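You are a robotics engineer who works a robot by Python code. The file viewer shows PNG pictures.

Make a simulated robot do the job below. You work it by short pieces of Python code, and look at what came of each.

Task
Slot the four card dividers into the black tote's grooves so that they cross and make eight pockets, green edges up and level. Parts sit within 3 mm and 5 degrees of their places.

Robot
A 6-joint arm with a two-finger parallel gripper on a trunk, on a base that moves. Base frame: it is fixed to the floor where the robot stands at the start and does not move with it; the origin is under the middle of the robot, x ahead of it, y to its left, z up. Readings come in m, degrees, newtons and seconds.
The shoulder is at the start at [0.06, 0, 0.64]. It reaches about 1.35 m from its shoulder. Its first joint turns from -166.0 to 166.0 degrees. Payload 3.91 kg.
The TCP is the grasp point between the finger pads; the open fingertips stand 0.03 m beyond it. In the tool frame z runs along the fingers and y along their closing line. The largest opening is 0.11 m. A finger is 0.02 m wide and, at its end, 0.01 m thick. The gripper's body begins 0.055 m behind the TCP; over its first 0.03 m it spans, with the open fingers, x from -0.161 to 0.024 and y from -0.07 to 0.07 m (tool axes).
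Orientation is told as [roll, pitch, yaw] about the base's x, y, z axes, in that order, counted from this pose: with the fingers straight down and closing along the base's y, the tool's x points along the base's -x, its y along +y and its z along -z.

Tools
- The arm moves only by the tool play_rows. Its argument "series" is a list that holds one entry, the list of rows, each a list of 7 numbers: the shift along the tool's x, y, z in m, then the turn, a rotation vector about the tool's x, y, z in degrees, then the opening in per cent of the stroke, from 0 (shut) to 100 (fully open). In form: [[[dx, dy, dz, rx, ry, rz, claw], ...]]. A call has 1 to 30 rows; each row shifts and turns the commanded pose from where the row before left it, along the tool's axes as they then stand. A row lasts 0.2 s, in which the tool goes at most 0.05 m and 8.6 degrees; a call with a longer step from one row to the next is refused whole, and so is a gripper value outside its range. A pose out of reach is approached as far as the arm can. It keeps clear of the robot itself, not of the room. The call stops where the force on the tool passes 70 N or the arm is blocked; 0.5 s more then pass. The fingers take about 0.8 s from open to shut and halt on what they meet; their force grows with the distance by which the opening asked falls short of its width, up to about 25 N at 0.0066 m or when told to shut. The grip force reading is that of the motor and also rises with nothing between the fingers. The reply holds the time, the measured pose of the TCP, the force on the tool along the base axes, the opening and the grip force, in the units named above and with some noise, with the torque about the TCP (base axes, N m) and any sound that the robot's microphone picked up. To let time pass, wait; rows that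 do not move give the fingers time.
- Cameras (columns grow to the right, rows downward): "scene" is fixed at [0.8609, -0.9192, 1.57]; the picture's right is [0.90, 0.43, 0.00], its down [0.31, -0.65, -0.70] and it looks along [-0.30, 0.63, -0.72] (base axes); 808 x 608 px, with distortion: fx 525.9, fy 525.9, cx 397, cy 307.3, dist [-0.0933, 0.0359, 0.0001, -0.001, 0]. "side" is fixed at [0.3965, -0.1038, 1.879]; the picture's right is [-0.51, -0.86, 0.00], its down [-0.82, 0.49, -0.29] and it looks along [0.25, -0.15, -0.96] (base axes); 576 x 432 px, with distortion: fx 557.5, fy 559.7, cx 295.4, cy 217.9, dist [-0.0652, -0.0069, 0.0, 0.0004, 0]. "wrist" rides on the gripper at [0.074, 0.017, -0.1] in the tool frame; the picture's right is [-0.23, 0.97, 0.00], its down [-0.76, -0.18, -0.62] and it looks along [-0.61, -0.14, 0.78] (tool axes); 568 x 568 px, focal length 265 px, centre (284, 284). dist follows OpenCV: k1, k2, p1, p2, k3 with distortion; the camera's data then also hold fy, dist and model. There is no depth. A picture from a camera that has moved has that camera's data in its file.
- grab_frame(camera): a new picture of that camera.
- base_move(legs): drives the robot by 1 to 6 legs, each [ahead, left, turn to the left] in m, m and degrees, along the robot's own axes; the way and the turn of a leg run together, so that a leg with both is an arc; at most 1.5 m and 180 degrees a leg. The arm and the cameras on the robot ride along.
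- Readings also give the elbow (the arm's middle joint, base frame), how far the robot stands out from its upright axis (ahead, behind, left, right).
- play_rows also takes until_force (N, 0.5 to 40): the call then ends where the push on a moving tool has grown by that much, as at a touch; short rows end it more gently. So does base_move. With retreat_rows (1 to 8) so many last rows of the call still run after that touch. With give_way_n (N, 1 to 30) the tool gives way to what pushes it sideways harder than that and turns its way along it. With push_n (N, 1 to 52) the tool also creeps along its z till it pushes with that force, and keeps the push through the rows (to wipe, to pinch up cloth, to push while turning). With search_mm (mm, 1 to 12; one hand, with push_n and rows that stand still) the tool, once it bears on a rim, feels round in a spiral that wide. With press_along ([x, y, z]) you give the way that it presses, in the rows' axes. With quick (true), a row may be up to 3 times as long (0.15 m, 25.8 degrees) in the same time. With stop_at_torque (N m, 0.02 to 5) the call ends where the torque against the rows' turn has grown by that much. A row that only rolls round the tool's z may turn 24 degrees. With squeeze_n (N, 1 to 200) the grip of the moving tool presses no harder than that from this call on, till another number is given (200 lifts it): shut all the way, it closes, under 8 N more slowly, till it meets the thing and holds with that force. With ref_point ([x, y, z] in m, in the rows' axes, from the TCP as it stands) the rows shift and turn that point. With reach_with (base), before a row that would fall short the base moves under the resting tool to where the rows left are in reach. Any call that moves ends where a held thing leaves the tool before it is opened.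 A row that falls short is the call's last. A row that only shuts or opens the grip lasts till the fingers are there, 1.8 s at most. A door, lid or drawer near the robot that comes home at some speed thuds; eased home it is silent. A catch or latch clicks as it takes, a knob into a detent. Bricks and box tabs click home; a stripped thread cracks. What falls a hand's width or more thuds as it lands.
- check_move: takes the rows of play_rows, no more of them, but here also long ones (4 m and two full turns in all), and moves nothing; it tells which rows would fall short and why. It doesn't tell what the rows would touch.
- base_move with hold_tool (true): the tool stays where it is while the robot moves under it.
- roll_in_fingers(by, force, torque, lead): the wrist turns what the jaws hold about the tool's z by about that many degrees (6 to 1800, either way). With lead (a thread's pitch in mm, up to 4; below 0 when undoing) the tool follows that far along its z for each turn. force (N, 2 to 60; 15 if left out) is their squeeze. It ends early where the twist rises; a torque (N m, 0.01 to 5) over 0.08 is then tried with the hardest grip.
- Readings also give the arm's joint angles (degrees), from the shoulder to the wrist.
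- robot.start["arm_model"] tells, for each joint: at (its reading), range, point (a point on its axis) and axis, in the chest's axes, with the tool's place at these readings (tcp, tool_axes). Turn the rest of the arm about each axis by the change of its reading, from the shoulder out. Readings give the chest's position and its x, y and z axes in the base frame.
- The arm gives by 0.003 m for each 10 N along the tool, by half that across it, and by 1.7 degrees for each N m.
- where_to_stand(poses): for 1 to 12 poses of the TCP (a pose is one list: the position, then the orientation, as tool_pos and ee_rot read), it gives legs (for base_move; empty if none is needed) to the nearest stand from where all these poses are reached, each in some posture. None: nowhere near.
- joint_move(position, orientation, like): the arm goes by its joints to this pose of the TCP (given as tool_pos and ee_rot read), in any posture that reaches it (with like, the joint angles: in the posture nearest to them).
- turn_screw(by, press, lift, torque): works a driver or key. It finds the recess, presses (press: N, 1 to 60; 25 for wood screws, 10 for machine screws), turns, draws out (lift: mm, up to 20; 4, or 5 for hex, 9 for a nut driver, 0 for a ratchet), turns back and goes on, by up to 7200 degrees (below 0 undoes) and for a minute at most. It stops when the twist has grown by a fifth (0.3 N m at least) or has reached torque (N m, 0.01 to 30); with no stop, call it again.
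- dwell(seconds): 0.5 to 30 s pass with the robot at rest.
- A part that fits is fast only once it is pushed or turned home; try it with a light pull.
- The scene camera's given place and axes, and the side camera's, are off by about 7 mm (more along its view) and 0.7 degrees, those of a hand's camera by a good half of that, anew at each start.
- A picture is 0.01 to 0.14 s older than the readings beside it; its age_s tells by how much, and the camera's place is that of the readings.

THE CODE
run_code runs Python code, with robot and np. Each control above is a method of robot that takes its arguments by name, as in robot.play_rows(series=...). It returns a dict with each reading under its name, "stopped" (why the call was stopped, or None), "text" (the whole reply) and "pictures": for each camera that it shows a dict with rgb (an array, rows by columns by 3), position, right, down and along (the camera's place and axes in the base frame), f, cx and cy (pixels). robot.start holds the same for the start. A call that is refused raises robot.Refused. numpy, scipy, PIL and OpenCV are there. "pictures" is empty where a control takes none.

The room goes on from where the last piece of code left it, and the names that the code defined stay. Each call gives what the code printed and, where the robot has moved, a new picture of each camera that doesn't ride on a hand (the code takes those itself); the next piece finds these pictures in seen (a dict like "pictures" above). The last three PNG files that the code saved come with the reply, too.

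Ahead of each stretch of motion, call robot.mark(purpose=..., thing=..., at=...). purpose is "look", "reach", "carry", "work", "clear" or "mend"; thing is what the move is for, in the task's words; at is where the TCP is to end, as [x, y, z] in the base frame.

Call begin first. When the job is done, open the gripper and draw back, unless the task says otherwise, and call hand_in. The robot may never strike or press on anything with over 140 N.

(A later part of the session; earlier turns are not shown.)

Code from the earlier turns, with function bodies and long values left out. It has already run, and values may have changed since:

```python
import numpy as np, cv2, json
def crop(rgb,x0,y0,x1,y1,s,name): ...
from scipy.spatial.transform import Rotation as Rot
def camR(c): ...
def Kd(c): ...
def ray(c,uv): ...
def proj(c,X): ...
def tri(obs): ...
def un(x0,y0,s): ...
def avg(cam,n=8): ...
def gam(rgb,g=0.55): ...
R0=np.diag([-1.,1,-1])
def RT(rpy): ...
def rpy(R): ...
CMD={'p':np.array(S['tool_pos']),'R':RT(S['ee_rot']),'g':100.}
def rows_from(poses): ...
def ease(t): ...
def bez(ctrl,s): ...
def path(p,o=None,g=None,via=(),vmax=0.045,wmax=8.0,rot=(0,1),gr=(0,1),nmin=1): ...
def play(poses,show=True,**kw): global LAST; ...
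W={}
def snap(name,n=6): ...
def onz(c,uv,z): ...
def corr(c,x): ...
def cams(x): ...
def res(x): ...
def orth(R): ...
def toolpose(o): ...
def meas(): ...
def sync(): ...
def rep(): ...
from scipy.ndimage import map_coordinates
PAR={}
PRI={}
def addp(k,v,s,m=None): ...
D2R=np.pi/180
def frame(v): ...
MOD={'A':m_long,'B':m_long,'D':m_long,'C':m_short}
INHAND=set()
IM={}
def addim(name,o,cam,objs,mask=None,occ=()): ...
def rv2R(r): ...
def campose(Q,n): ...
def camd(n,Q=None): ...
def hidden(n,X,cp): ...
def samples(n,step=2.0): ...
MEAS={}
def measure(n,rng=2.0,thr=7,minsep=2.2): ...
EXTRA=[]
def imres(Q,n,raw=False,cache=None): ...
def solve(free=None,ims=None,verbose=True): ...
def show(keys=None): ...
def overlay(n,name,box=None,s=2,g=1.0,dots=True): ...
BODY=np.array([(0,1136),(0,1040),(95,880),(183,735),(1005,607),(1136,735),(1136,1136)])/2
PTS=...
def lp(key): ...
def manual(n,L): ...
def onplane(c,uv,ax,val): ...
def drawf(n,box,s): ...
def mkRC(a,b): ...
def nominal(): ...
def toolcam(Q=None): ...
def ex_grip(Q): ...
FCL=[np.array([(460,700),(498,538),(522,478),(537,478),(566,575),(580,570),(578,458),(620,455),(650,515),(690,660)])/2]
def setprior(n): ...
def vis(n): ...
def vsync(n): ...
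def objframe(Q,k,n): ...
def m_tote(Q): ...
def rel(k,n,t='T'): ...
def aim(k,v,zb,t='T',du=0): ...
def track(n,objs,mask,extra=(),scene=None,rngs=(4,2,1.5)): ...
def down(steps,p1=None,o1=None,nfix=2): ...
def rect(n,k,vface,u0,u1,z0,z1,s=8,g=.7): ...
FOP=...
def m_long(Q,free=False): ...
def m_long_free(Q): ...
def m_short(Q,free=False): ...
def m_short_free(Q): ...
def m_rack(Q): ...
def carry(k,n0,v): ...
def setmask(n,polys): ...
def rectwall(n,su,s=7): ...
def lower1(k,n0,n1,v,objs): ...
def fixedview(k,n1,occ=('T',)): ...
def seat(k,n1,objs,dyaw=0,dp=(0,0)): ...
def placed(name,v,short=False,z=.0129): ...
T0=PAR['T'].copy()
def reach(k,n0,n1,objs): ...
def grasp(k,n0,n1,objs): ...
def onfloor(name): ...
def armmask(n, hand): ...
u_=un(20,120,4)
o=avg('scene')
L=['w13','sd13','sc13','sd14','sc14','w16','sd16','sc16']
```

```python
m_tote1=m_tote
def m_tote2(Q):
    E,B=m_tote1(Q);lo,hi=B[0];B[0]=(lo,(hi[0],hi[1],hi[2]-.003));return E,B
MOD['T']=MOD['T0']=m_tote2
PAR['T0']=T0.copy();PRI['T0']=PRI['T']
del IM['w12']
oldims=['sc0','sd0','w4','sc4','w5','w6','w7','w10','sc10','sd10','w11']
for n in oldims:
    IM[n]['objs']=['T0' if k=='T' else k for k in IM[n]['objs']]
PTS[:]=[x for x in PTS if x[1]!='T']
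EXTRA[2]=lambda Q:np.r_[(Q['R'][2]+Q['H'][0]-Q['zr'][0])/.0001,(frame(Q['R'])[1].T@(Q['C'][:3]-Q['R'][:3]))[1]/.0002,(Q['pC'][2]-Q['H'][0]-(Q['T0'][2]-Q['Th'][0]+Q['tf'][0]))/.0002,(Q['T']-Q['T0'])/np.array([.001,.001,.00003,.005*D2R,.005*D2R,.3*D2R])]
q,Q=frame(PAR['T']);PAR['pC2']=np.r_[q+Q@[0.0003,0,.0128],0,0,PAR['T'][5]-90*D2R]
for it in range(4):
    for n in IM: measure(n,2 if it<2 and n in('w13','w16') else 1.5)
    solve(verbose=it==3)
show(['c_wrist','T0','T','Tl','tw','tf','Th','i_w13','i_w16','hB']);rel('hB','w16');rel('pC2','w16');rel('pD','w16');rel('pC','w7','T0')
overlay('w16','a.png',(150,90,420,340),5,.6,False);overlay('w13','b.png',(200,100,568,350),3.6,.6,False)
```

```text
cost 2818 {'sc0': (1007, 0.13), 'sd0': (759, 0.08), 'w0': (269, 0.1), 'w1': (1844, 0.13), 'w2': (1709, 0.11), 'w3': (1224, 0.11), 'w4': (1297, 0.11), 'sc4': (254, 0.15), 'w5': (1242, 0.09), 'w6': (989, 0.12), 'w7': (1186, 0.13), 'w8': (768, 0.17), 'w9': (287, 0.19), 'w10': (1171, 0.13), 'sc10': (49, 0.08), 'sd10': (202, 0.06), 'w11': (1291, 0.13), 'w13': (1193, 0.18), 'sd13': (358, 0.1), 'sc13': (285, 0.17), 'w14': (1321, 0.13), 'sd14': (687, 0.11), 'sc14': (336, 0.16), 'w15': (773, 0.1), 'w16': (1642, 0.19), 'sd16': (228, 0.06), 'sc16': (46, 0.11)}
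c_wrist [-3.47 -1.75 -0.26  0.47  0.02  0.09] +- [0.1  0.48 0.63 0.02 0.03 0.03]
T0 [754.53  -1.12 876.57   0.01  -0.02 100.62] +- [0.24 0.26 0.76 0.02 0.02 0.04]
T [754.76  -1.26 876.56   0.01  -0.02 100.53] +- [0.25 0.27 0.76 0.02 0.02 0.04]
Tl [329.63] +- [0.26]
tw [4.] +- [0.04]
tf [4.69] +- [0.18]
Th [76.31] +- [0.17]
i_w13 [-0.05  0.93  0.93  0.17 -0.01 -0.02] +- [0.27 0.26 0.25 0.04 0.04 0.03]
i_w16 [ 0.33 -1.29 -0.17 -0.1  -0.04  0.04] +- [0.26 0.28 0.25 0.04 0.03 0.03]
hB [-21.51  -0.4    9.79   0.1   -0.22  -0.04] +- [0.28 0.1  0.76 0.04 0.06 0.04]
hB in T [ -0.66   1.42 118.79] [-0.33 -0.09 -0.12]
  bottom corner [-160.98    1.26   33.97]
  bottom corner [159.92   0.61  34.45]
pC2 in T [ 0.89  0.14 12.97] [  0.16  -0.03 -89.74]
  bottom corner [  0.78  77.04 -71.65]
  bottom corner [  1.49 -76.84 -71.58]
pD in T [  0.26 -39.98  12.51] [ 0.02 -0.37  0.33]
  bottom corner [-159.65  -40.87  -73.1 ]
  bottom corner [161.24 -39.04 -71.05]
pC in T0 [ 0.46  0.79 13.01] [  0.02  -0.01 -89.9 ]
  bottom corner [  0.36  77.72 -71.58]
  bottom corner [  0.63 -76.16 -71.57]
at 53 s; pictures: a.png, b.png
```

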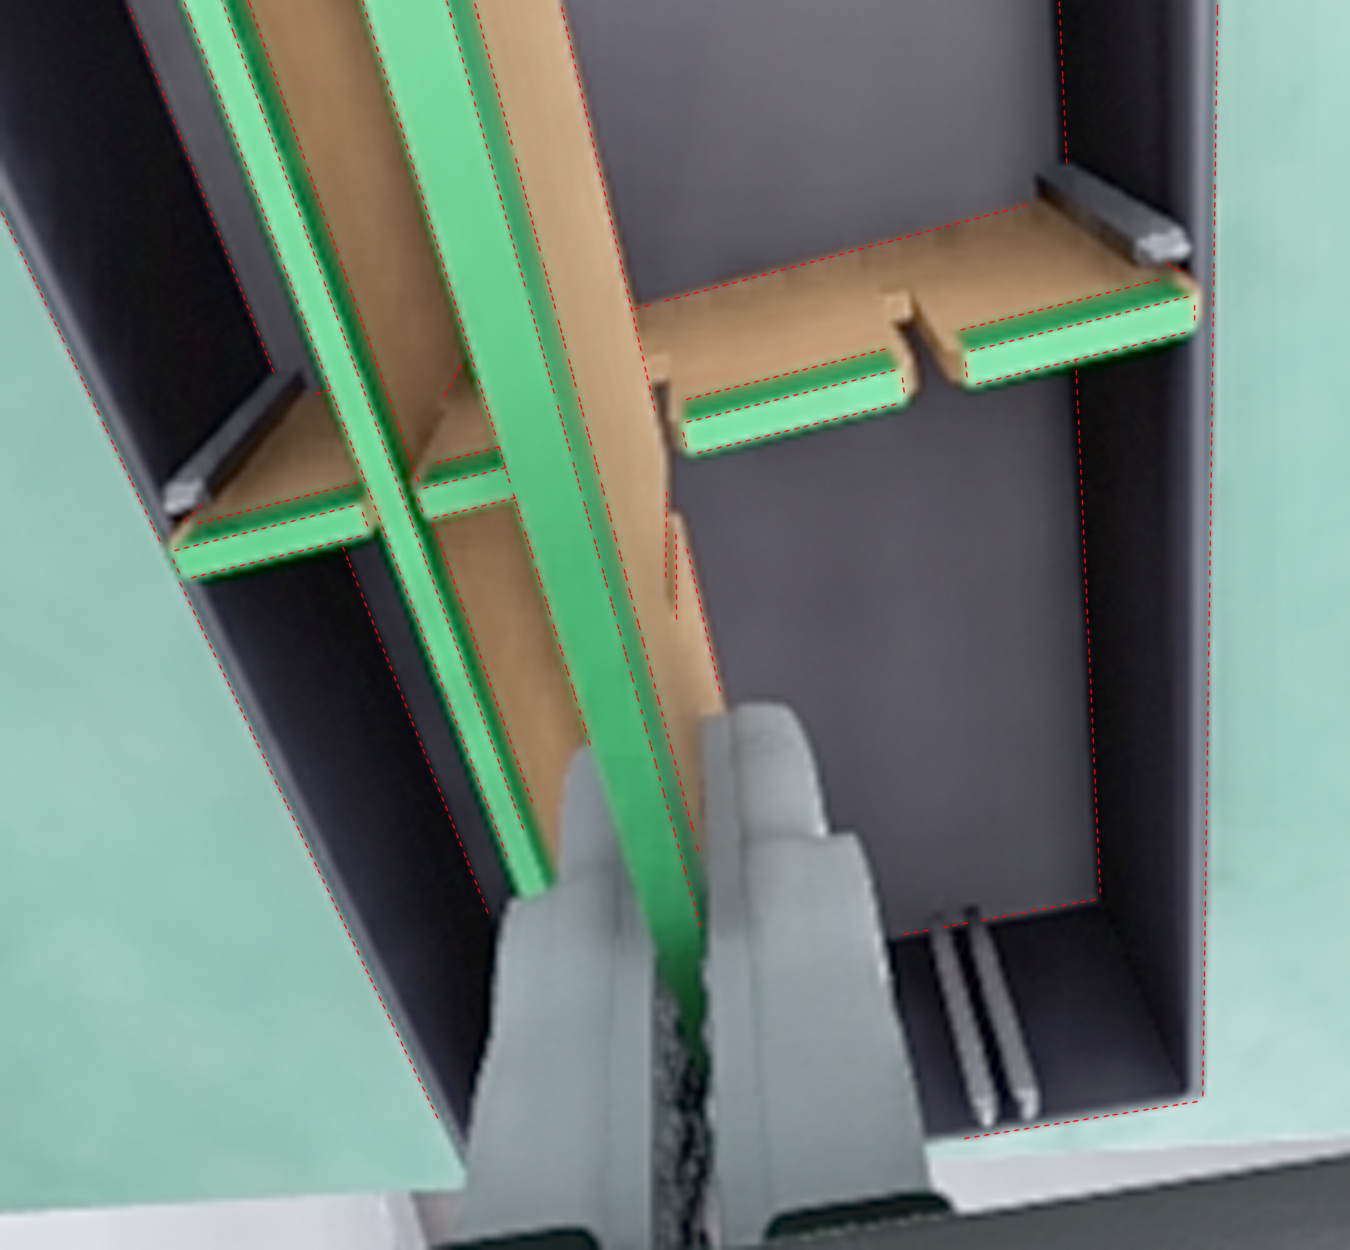

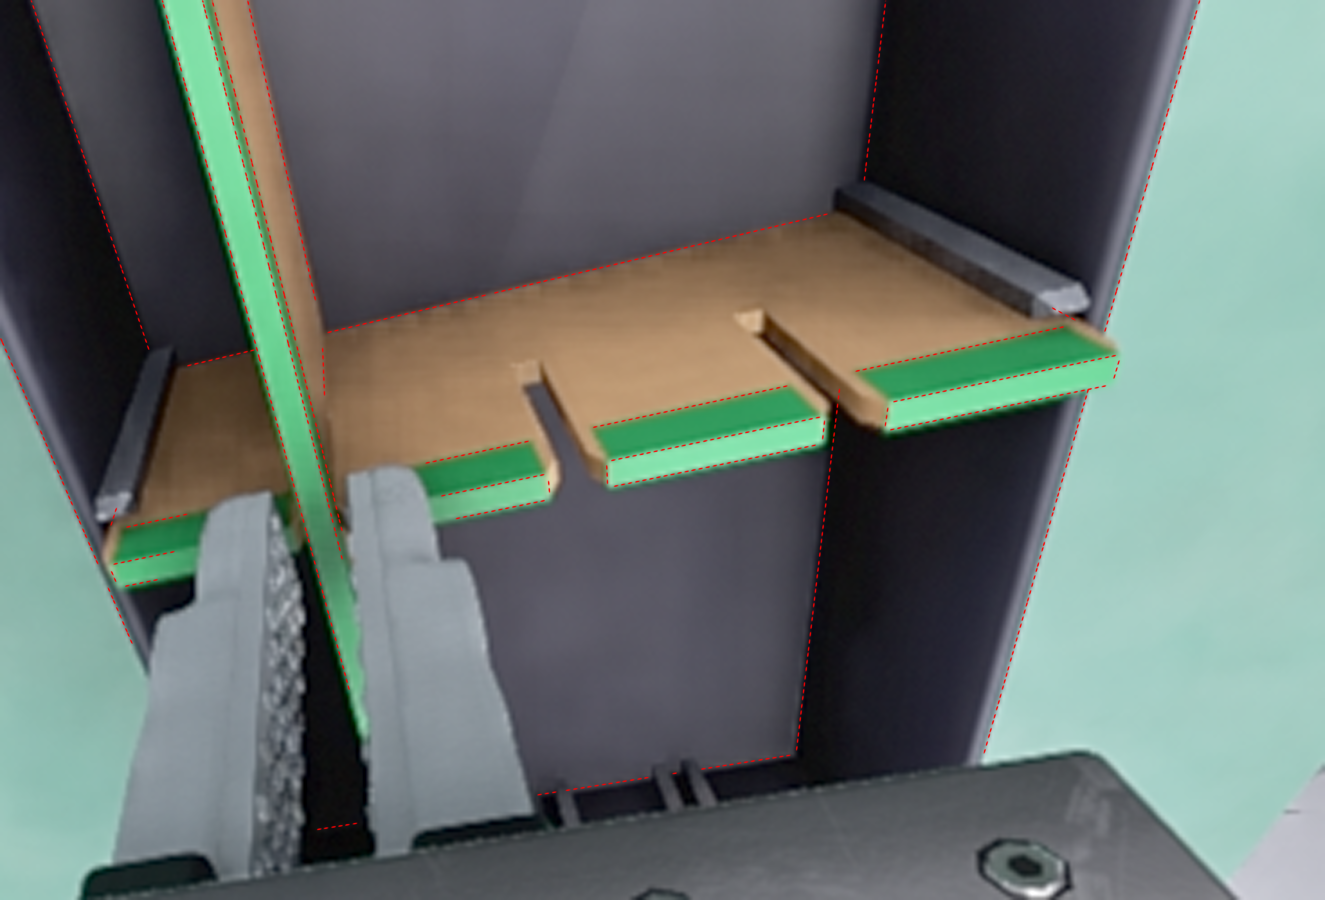

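```python
addp('rr',.001,.001);addp('eb',[0,0,0],.0002)
def rimfix(k,E,cl,Q):
    if k[0]!='T': return E
    E=E.copy();r=Q['rr'][0]
    for j,ax,s in ((0,1,-1),(1,0,-1),(6,1,1),(7,0,1)):
        c=np.array([E[j,0,ax]-s*r,-r]);d=np.array([cl[ax],cl[2]])-c;d/=np.linalg.norm(d);nn=np.array([d[1],-d[0]])*s
        if nn[1]<0: nn=np.array([s,0.])
        E[j,:,ax]=c[0]+r*nn[0];E[j,:,2]=c[1]+r*nn[1]
    return E
measure0=measure;POL={}
def measure(n,rng=2.0,**kw):
    measure0(n,rng,**kw);cp,Rc=campose(PAR,n);lum=IM[n]['rgbf']@np.array([.3,.59,.11],np.float32)
    for k,(j,ry,wt,pu) in MEAS[n].items():
        p,R=objframe(PAR,k,n);E=(MOD[k](PAR)[0]@R.T+p-cp)@Rc;N=np.cross(E[:,0],E[:,1]);N/=np.linalg.norm(N[:,:2],axis=1)[:,None]+1e-15;d=N[j][:,:2]*1.2
        a=map_coordinates(lum,(pu+d).T[::-1],order=1);b=map_coordinates(lum,(pu-d).T[::-1],order=1);POL[n,k]=(a-b)/(a+b+1)
CI={'scene':0,'side':1,'wrist':2}
def imres(Q,n,raw=False,cache=None):
    cp,Rc=campose(Q,n);out=[];cache={} if cache is None else cache
    for k,(j,ry,wt,_) in MEAS[n].items():
        if MOD[k] not in cache: cache[MOD[k]]=MOD[k](Q)[0]
        p,R=objframe(Q,k,n);E=(rimfix(k,cache[MOD[k]],(cp-p)@R,Q)@R.T+p-cp)@Rc;N=np.cross(E[:,0],E[:,1]);N/=np.linalg.norm(N[:,:2],axis=1)[:,None]+1e-15
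        r=(N[j]*ry).sum(1)*IM[n]['f']+POL[n,k]*Q['eb'][CI[IM[n]['cam']]]*1000
        out.append(r if raw else np.sign(r)*np.sqrt(np.log1p((r/.35)**2))*.35/.2*wt)
    return np.concatenate(out) if out else np.zeros(0)
for it in range(3):
    for n in IM: measure(n,1.6)
    solve(verbose=it==2)
show([k for k in PAR if k[:2]!='i_']);rel('hB','w16');rel('pC2','w16');rel('pD','w16');rel('pC','w7','T0');rel('hD','w11','T0')
```

```text
cost 2634 {'sc0': (1024, 0.13), 'sd0': (711, 0.08), 'w0': (270, 0.09), 'w1': (1847, 0.11), 'w2': (1704, 0.08), 'w3': (1229, 0.09), 'w4': (1284, 0.11), 'sc4': (256, 0.15), 'w5': (1251, 0.1), 'w6': (953, 0.1), 'w7': (1189, 0.11), 'w8': (781, 0.12), 'w9': (289, 0.16), 'w10': (1192, 0.08), 'sc10': (49, 0.08), 'sd10': (202, 0.08), 'w11': (1331, 0.09), 'w13': (1270, 0.14), 'sd13': (310, 0.11), 'sc13': (289, 0.18), 'w14': (1328, 0.1), 'sd14': (639, 0.11), 'sc14': (335, 0.19), 'w15': (775, 0.09), 'w16': (1618, 0.1), 'sd16': (229, 0.06), 'sc16': (44, 0.09)}
c_scene [ 2.37 -6.85  0.93 -0.01 -0.63  0.32] +- [0.62 0.79 0.92 0.03 0.03 0.03]
c_side [ 0.83  1.72 15.69  0.17  0.18  0.08] +- [1.01 0.91 1.03 0.05 0.05 0.03]
c_wrist [-3.49 -1.76 -0.15  0.48  0.03  0.11] +- [0.1  0.48 0.63 0.02 0.03 0.03]
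Ll [321.32] +- [0.29]
Ls [153.79] +- [0.15]
th [4.35] +- [0.01]
H [84.82] +- [0.1]
gb [11.98] +- [0.03]
sp [39.99] +- [0.05]
gw [8.81] +- [0.03]
sw [5.05] +- [0.03]
ch [2.01] +- [0.03]
sd [40.] +- [4.]
A [ 573.28 -513.31  891.41   -0.1     0.01   92.23] +- [0.28 0.34 0.76 0.04 0.02 0.04]
B [ 638.36 -510.72  891.59   -0.01    0.01   92.23] +- [0.25 0.33 0.76 0.03 0.02 0.04]
C [ 718.14 -507.56  891.5     0.04    0.     92.22] +- [0.24 0.32 0.76 0.05 0.02 0.04]
D [ 783.1  -504.94  891.38    0.02   -0.01   92.24] +- [0.25 0.32 0.76 0.04 0.02 0.04]
zr [891.48] +- [0.76]
fing [10.31 28.93  0.33] +- [0.22 0.83 0.21]
T [754.85  -0.96 876.6    0.02  -0.02 100.54] +- [0.25 0.27 0.8  0.02 0.02 0.04]
Tl [329.69] +- [0.27]
Tw [163.2] +- [0.13]
Th [77.08] +- [0.32]
tw [3.94] +- [0.04]
tf [4.52] +- [0.21]
rg [6.] +- [2.]
rt [3.] +- [1.]
rd [8.] +- [2.]
hC [-0.46 -0.29 11.29  0.   -0.23 -0.03] +- [0.24 0.09 0.75 0.03 0.05 0.04]
pC [753.69  -0.84 889.26  -0.     0.02  10.7 ] +- [0.24 0.26 0.76 0.04 0.02 0.04]
tc [3.99] +- [0.04]
R [ 718.2  -508.21  806.71   -0.02   -0.01   92.22] +- [0.31 0.32 0.77 0.03 0.03 0.04]
Rw [119.] +- [0.13]
Rl [110.9] +- [0.16]
hD [ 0.21 -0.29 11.35  0.01 -0.02 -0.05] +- [0.29 0.1  0.76 0.04 0.06 0.04]
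pD [793.97   6.56 888.98  -0.04  -0.2  100.8 ] +- [0.26 0.4  0.82 0.05 0.19 0.07]
pC2 [754.37  -0.21 889.11   0.25   0.    10.77] +- [0.25 0.27 0.76 0.05 0.03 0.05]
hB [-21.34  -0.37   9.83   0.04  -0.23  -0.06] +- [0.28 0.1  0.76 0.04 0.06 0.04]
T0 [754.6   -0.89 876.61   0.02  -0.02 100.62] +- [0.24 0.26 0.8  0.02 0.02 0.04]
rr [0.1] +- [0.34]
eb [0.13 0.12 0.53] +- [0.03 0.03 0.02]
hB in T [ -0.61   1.57 118.8 ] [-0.42 -0.09 -0.14]
  bottom corner [-161.13    1.34   33.71]
  bottom corner [160.19   0.55  34.23]
pC2 in T [ 0.83  0.34 12.51] [  0.23  -0.02 -89.77]
  bottom corner [  0.86  77.21 -72.34]
  bottom corner [  1.47 -76.59 -72.28]
pD in T [  0.24 -39.83  12.4 ] [-0.07 -0.18  0.26]
  bottom corner [-160.15  -40.67  -72.92]
  bottom corner [161.16 -39.2  -71.93]
pC in T0 [ 0.22  0.88 12.65] [ -0.02  -0.01 -89.92]
  bottom corner [  0.07  77.77 -72.19]
  bottom corner [  0.29 -76.03 -72.17]
hD in T0 [  0.01 -39.25  89.62] [-0.29 -0.13 -0.2 ]
  bottom corner [-160.46  -39.12    4.44]
  bottom corner [160.86 -40.24   5.17]
at 53 s; pictures: none, as the robot has not moved
```

```python
def sidefit(k,n1,polys):
    nm='sd'+n1[1:];o=avg('side');o['hand']=n1;addim(nm,o,'side',['h'+k],[[u_(*q) for q in pl] for pl in polys],occ=['T'])
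    for it in range(2):
        measure(nm,1.5);measure(n1,1.5);solve(['i_'+n1],[n1,nm],it==1)
    rel('h'+k,n1)
def lower1(k,n0,n1,v,objs,du=.0003,dyaw=.08):
    vsync(n0);p,o_=aim('h'+k,v,0.005,du=du);o_[2]+=dyaw;d=(CMD['p'][2]-p[2])*1000
    st=np.array([2,4,5,5,4,3,2,1.5]);play(down(st*d/st.sum(),p,o_,nfix=3),until_force=4)
    track(n1,objs,FCL,rngs=(4,2,1.5));rel('h'+k,n1);print('off',(vis(n1)[0]-CMD['p'])*1000,rpy(vis(n1)[1])-rpy(CMD['R']))
    overlay(n1,'a.png',(0,0,568,360),2.4,.6,False)
    fixedview(k,n1)
lower1('B','w16','w17',0.0001,['T','pC2','pD','hB'])
```

```text
vis [0.7493 0.019  0.9855] [ -0.4391   0.1158 100.4539] off [-0.7825 -1.2036  1.7813] [-0.38   -0.0986 -0.2149]
t: 55.1
tool_pos: [0.7523, 0.0208, 0.9562]
ee_rot: [0.3, 0.2, 100.8]
force: [0.7, -0.4, -0.9]
torque: [-0.01, 0.0, 0.02]
width: 0.0034
grasp_force: 24.8
joint angles: [-1.8, 9.3, 0.0, 91.0, -0.3, 79.7, -99.0]
elbow: [0.2014, 0.0045, 1.2169]
joints allow a turn about the tool's z of: [270.0, -70.0]
robot x, y, heading: [-0.0026, -0.002, -0.1]
stands out: [0.811, 0.305, 0.305, 0.305]
chest position: [0.0623, -0.0014, 0.6391]
chest axes: [[1.0, 0.0, -0.0039], [0.0, 1.0, -0.0001], [0.0039, 0.0001, 1.0]]
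cmd [0.7505 0.0202 0.9565] [ -0.0159   0.2083 100.6771]
cost 181 {'w17': (1839, 0.09)}
i_w17 [-0.53 -0.38 -0.61 -0.11 -0.   -0.07] +- [0.12 0.1  0.09 0.03 0.03 0.02]
hB in T [ 0.17 -0.18 90.57] [0.23 0.05 0.34]
  bottom corner [-160.56   -0.8     5.89]
  bottom corner [160.75   1.13   5.6 ]
off [ 0.1338 -0.1149  0.7268] [0.2298 0.0498 0.2643]
at 55 s; pictures: scene, side, a.png, b.png, c.png
```

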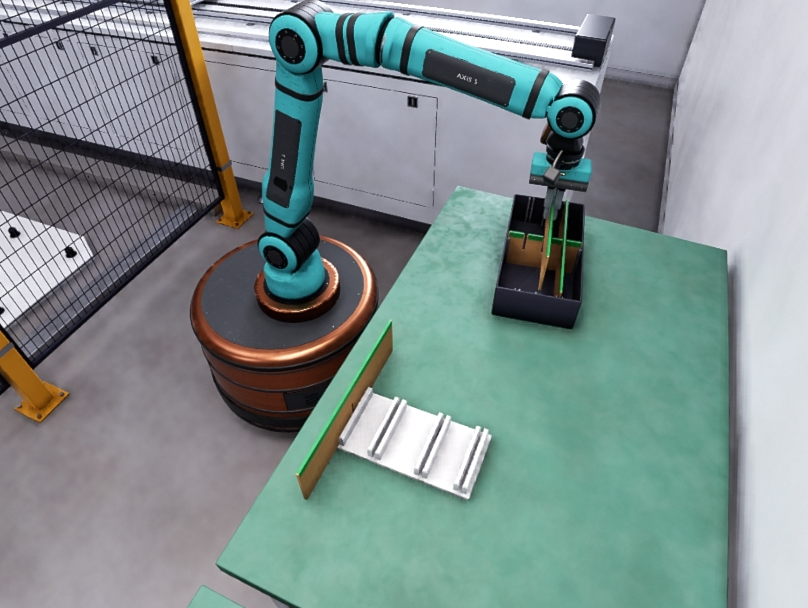

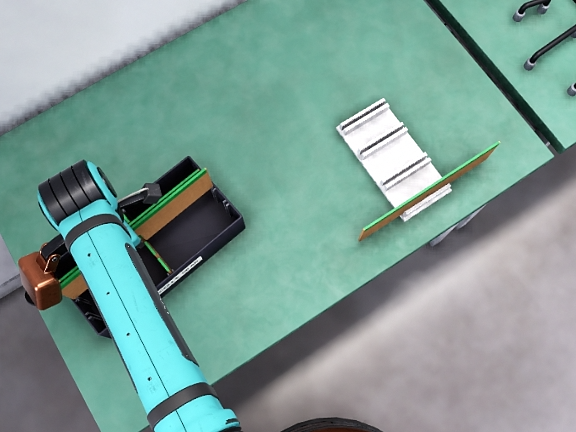

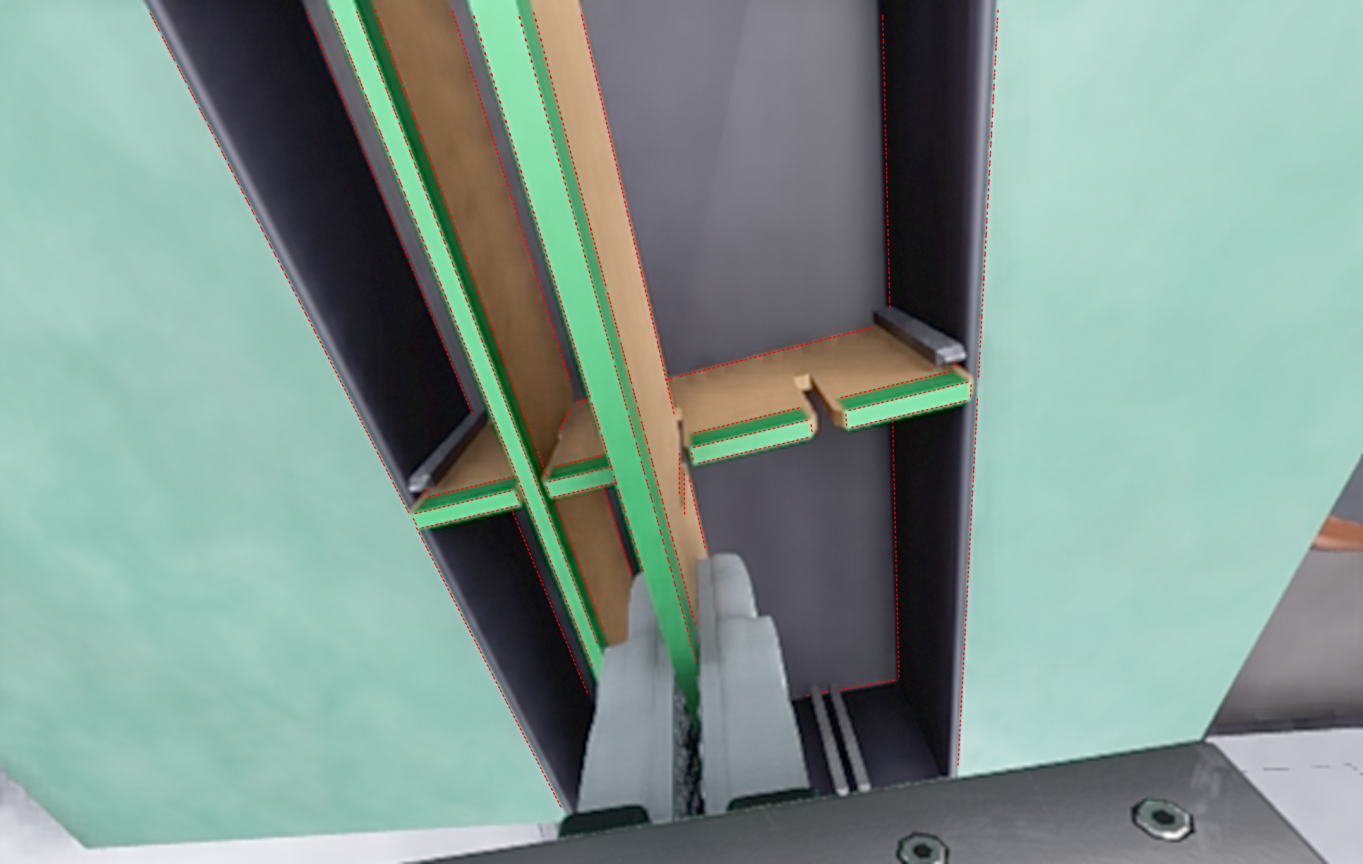

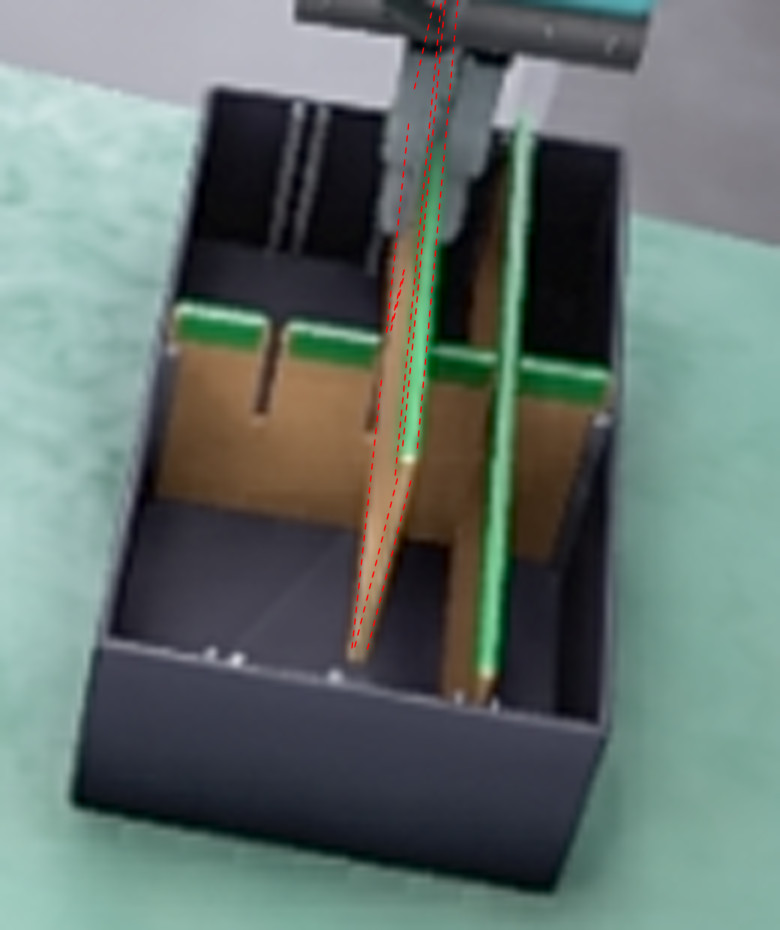

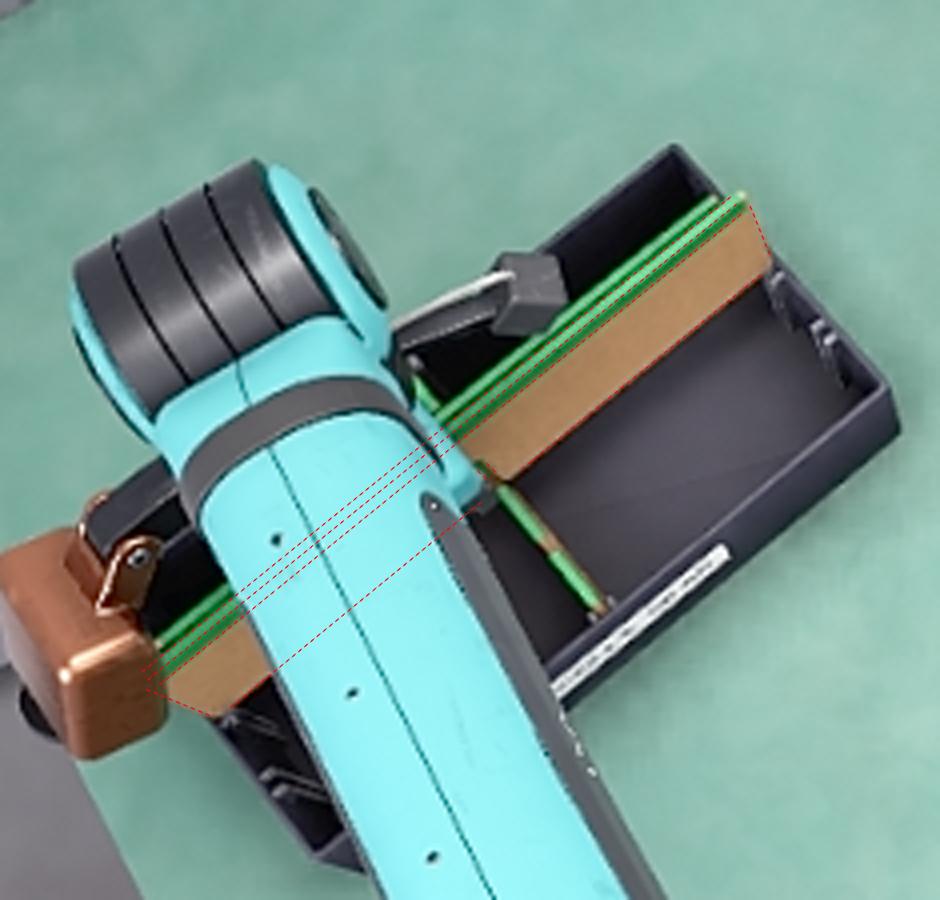

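```python
seat('B','w18',['T','pC2','pD','hB'],dyaw=-.2,dp=(.35,-.15))
```

```text
STOPPED stopped in row 26: the force on the tool changed by as much as was asked; the commanded pose now lies on the row's line, as far along as the tool got
t: 61.1
tool_pos: [0.7509, 0.0204, 0.8776]
ee_rot: [0.2, 0.2, 100.8]
force: [0.3, 1.0, 1.5]
torque: [-0.01, -0.01, -0.03]
width: 0.0034
grasp_force: 25.0
joint angles: [-1.7, 10.6, 0.0, 97.7, -0.3, 71.7, -99.0]
elbow: [0.2155, 0.0062, 1.2133]
joints allow a turn about the tool's z of: [270.0, -70.0]
robot x, y, heading: [-0.0026, -0.002, -0.1]
stands out: [0.811, 0.305, 0.305, 0.305]
chest position: [0.0622, -0.0014, 0.6391]
chest axes: [[1.0, 0.0, -0.0038], [0.0, 1.0, -0.0001], [0.0038, 0.0001, 1.0]]
stopped in row 26: the force on the tool changed by as much as was asked; the commanded pose now lies on the row's line, as far along as the tool got
cmd [0.7509 0.0204 0.8776] [  0.2   0.2 100.8]
cost 270 {'w18': (1940, 0.17)}
i_w18 [-1.11  0.53 -0.64 -0.18 -0.1  -0.09] +- [0.07 0.05 0.04 0.03 0.03 0.01]
hB in T [ 0.23 -0.06 12.35] [ 0.14 -0.12  0.3 ]
  bottom corner [-160.25   -0.7   -72.82]
  bottom corner [161.07   0.99 -72.13]
at 61 s; pictures: scene, side, a.png, b.png, c.png
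```

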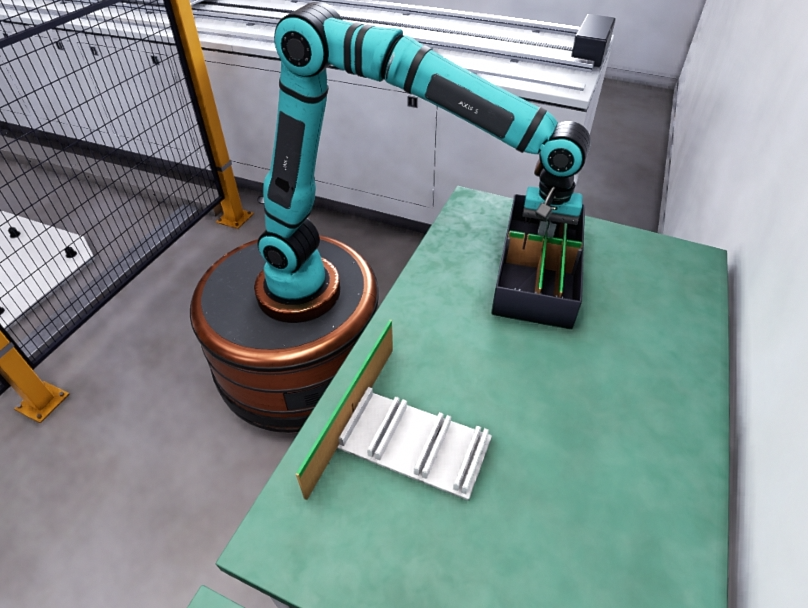

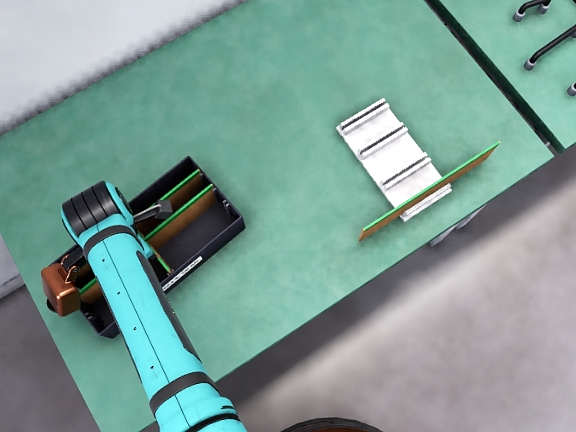

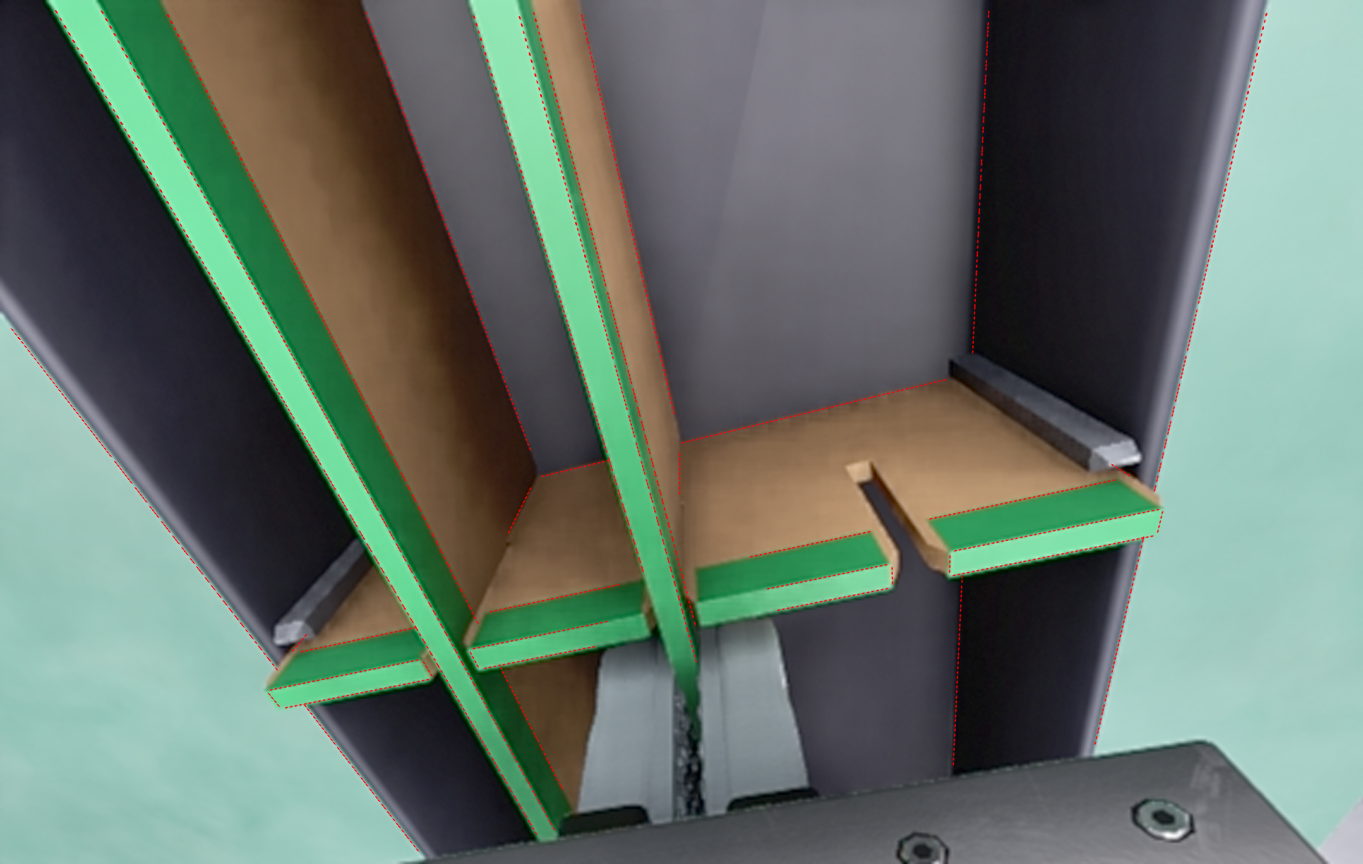

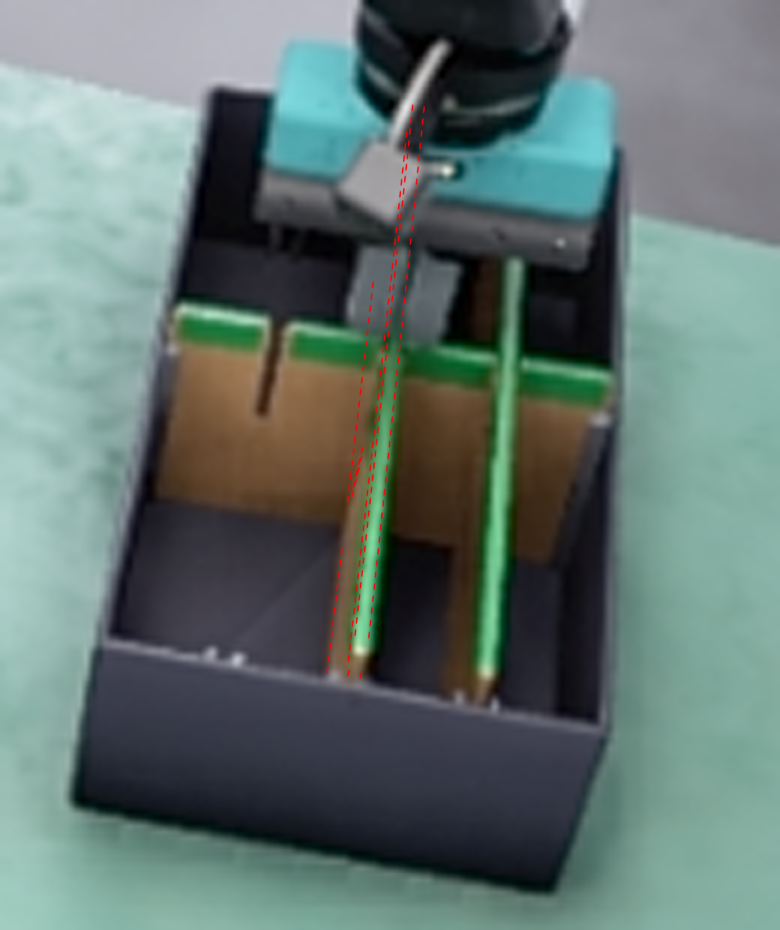

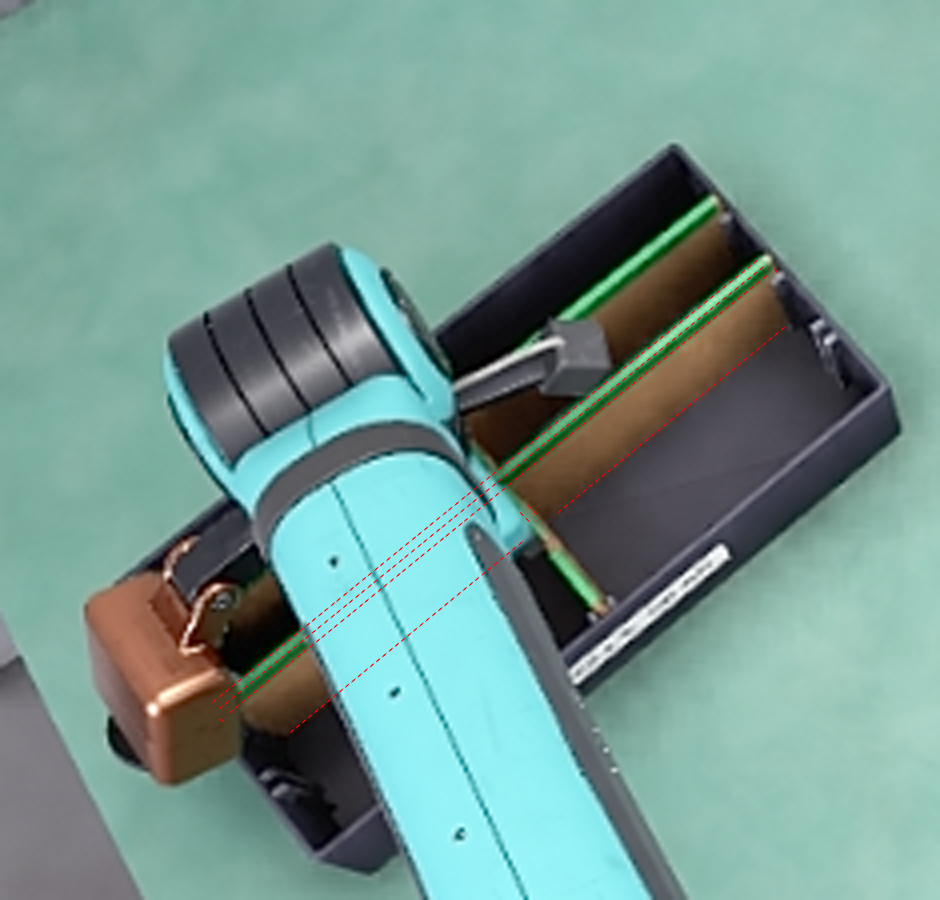

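```python
def release(n0,h=.055):
    vsync(n0);p0=CMD['p'].copy()
    robot.mark(purpose='clear',thing='long card divider',at=(p0+[0,0,h]).tolist())
    play([(p0,CMD['R'],13.)]+[(p0+[0,0,z*h],CMD['R'],g) for z,g in [(.13,14),(.43,17),(.8,22),(1,25)]])
release('w18')
placed('pB',0)
track('w19',['T','pC2','pD','pB'],FOP,extra=['pB']);rel('pB','w19')
overlay('w19','b.png',(0,0,568,360),2.4,.6,False)
assert abs(PAR['pB'][2]-PAR['pC2'][2])<.003
reach('A','w19','w20',['R','A'])
```

```text
vis [0.7505 0.0201 0.8791] [  0.1249   0.0859 100.8982] off [-0.4414 -0.2579  1.484 ] [-0.0751 -0.1141  0.0982]
t: 63.0
tool_pos: [0.7509, 0.0212, 0.932]
ee_rot: [0.3, 0.1, 100.8]
force: [-0.6, -0.2, 0.1]
torque: [0.02, 0.01, -0.01]
width: 0.0274
grasp_force: 0.0
joint angles: [-1.8, 9.6, 0.0, 93.1, -0.3, 77.4, -99.0]
elbow: [0.2029, 0.0043, 1.2167]
joints allow a turn about the tool's z of: [270.0, -70.0]
robot x, y, heading: [-0.0026, -0.002, -0.1]
stands out: [0.811, 0.305, 0.305, 0.305]
chest position: [0.0622, -0.0014, 0.6391]
chest axes: [[1.0, 0.0, -0.0038], [0.0, 1.0, -0.0001], [0.0038, 0.0001, 1.0]]
cmd [0.7505 0.0201 0.9341] [  0.1249   0.0859 100.8982]
cost 201 {'w19': (1610, 0.08)}
i_w19 [-1.14 -1.21  0.01 -0.21 -0.09 -0.06] +- [0.11 0.09 0.08 0.03 0.03 0.02]
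pB [754.61  -0.42 887.76  -0.11   0.38 100.75] +- [0.17 0.72 1.55 0.07 0.56 0.04]
pB in T [ 0.57  0.14 11.16] [-0.13  0.4   0.22]
  bottom corner [-160.68   -0.66  -72.53]
  bottom corner [160.63   0.55 -74.8 ]
vis [0.7499 0.0205 0.9337] [  0.2542   0.1695 100.9264] off [-0.5418  0.3556 -0.3408] [0.1293 0.0836 0.0282]
t: 68.1
tool_pos: [0.5713, -0.4949, 0.8911]
ee_rot: [-0.3, 0.0, 92.0]
force: [-0.8, -0.8, -0.2]
torque: [0.0, 0.0, 0.02]
width: 0.0274
grasp_force: 0.1
joint angles: [44.1, 12.0, 0.0, 94.5, 0.3, 73.0, -136.3]
elbow: [0.1772, -0.1192, 1.2106]
joints allow a turn about the tool's z of: [300.0, -30.0]
robot x, y, heading: [-0.0026, -0.002, -0.1]
stands out: [0.637, 0.305, 0.305, 0.595]
chest position: [0.0628, -0.0018, 0.6399]
chest axes: [[1.0, 0.0, -0.0032], [0.0, 1.0, 0.0022], [0.0032, -0.0022, 1.0]]
cmd [ 0.5723 -0.4943  0.8924] [-0.      0.     92.2338]
cost 67 {'w20': (774, 0.1)}
i_w20 [-0.53 -1.27 -0.02 -0.03 -0.13 -0.07] +- [0.08 0.19 0.11 0.05 0.03 0.02]
[ 0.5713 -0.4944  0.8911] [-0.4024  0.0821 92.0947] [-18.9493  -1.2681   0.2263]
at 68 s; pictures: scene, side, b.png, a.png
```

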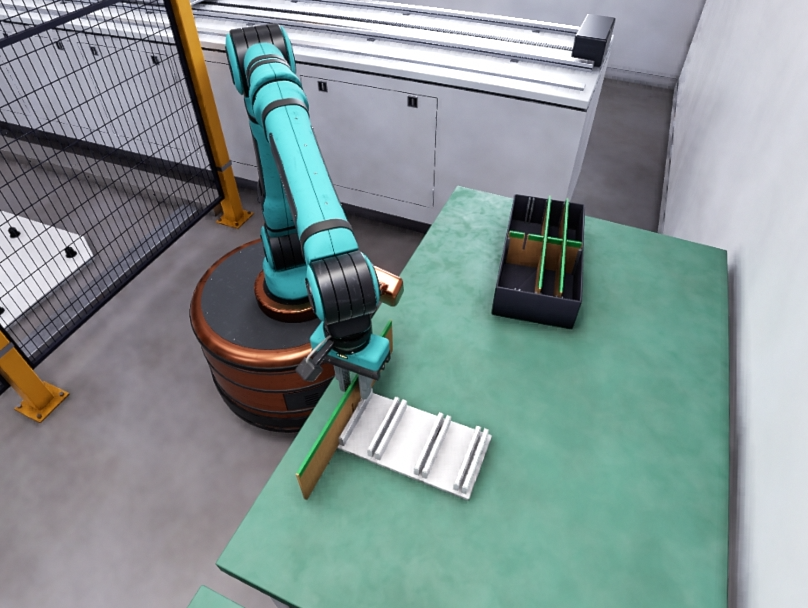

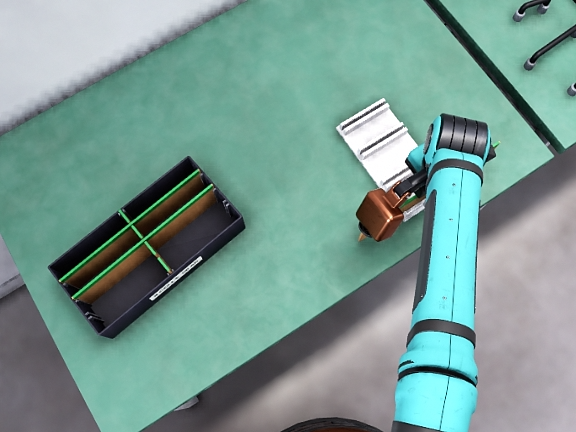

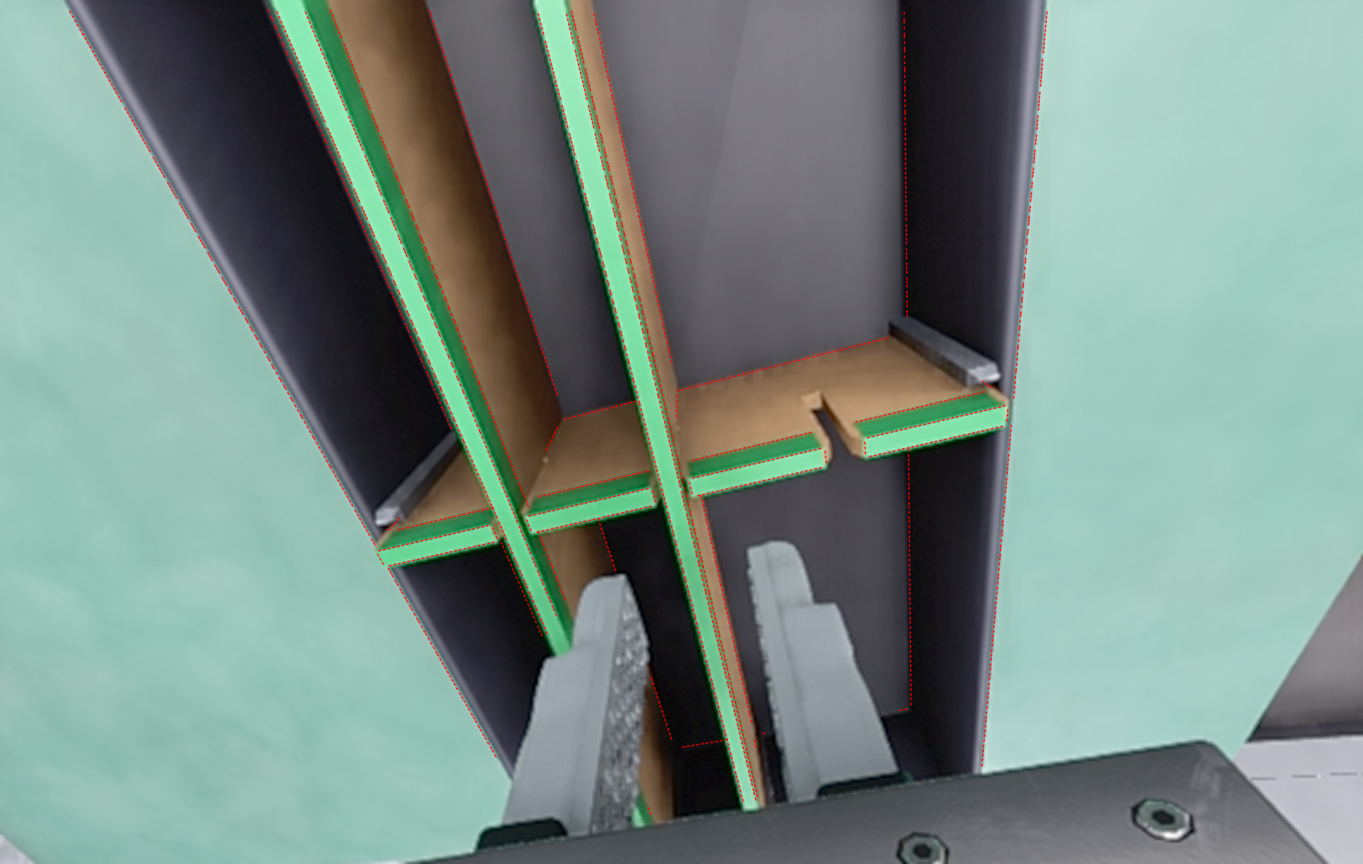

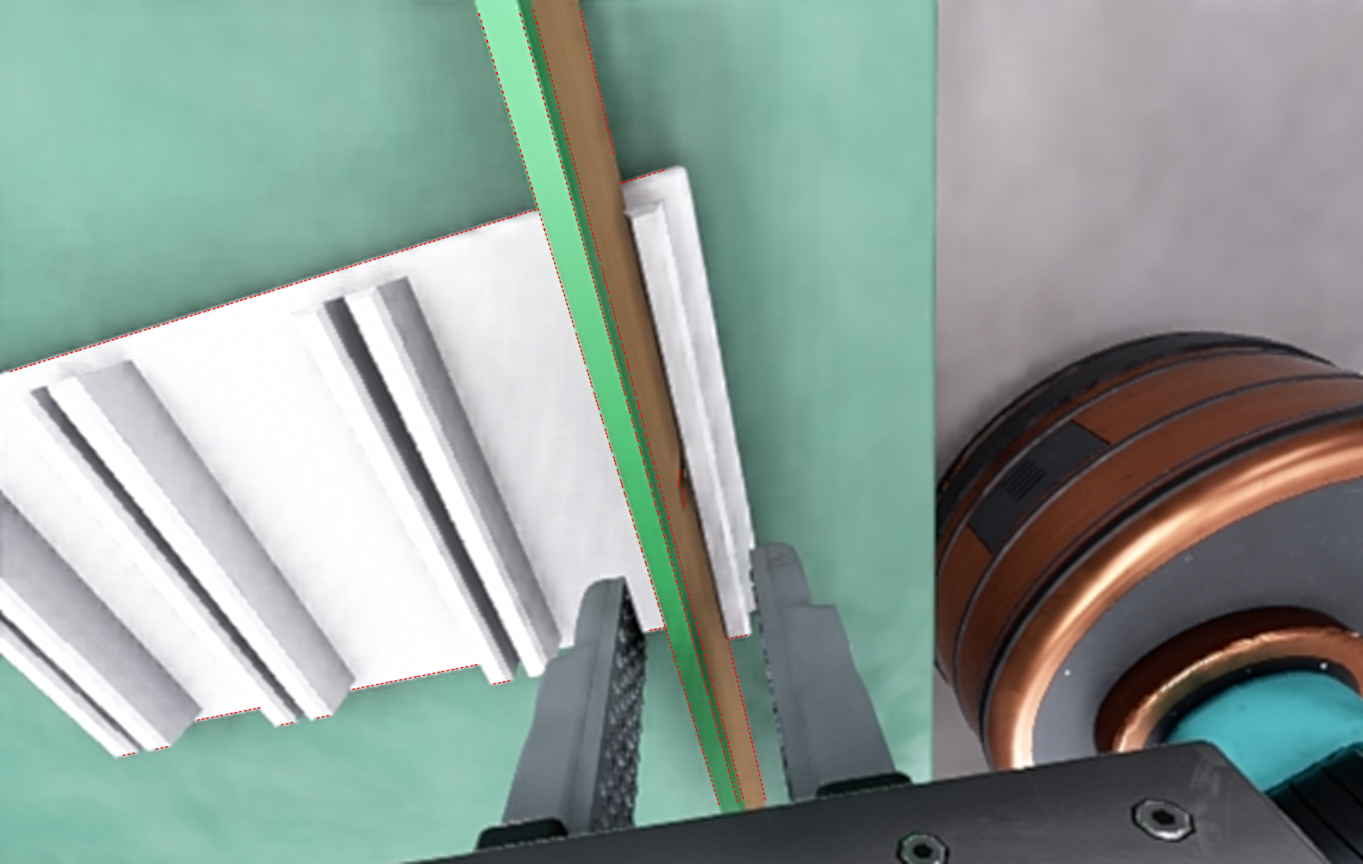

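```python
addim('sd20',avg('side'),'side',['T','pD','pC2','pB']);addim('sc20',avg('scene'),'scene',['T','pD','pC2','pB'])
for n in ('sd20','sc20'): measure(n,1.6)
grasp('A','w20','w21',['R'])
```

```text
vis [ 0.5713 -0.4944  0.8911] [-0.4024  0.0821 92.0947] off [-0.9362 -0.0835 -1.2601] [-0.4024  0.0821 -0.1391]
t: 69.5
tool_pos: [0.5718, -0.4936, 0.8802]
ee_rot: [-0.2, -0.1, 92.0]
force: [-1.3, 1.1, 2.7]
torque: [-0.05, 0.04, 0.0]
width: 0.0033
grasp_force: 25.3
joint angles: [44.1, 12.3, 0.0, 95.2, 0.2, 72.2, -136.2]
elbow: [0.1838, -0.1183, 1.2075]
joints allow a turn about the tool's z of: [300.0, -30.0]
robot x, y, heading: [-0.0026, -0.002, -0.1]
stands out: [0.639, 0.305, 0.305, 0.595]
chest position: [0.0627, -0.0016, 0.6399]
chest axes: [[1.0, 0.0001, -0.003], [-0.0001, 1.0, 0.0019], [0.003, -0.0019, 1.0]]
cmd [ 0.5723 -0.4944  0.8804] [-0.2012  0.041  92.1643]
cost 29 {'w21': (193, 0.07)}
i_w21 [ 0.08 -0.45  0.55 -0.04 -0.1   0.04] +- [0.63 0.23 0.16 0.06 0.05 0.03]
in hand from rack [-19.6753  -0.9352  10.1001] [0.0799 0.0705 0.0837]
at 70 s; pictures: scene, side, a.png
```

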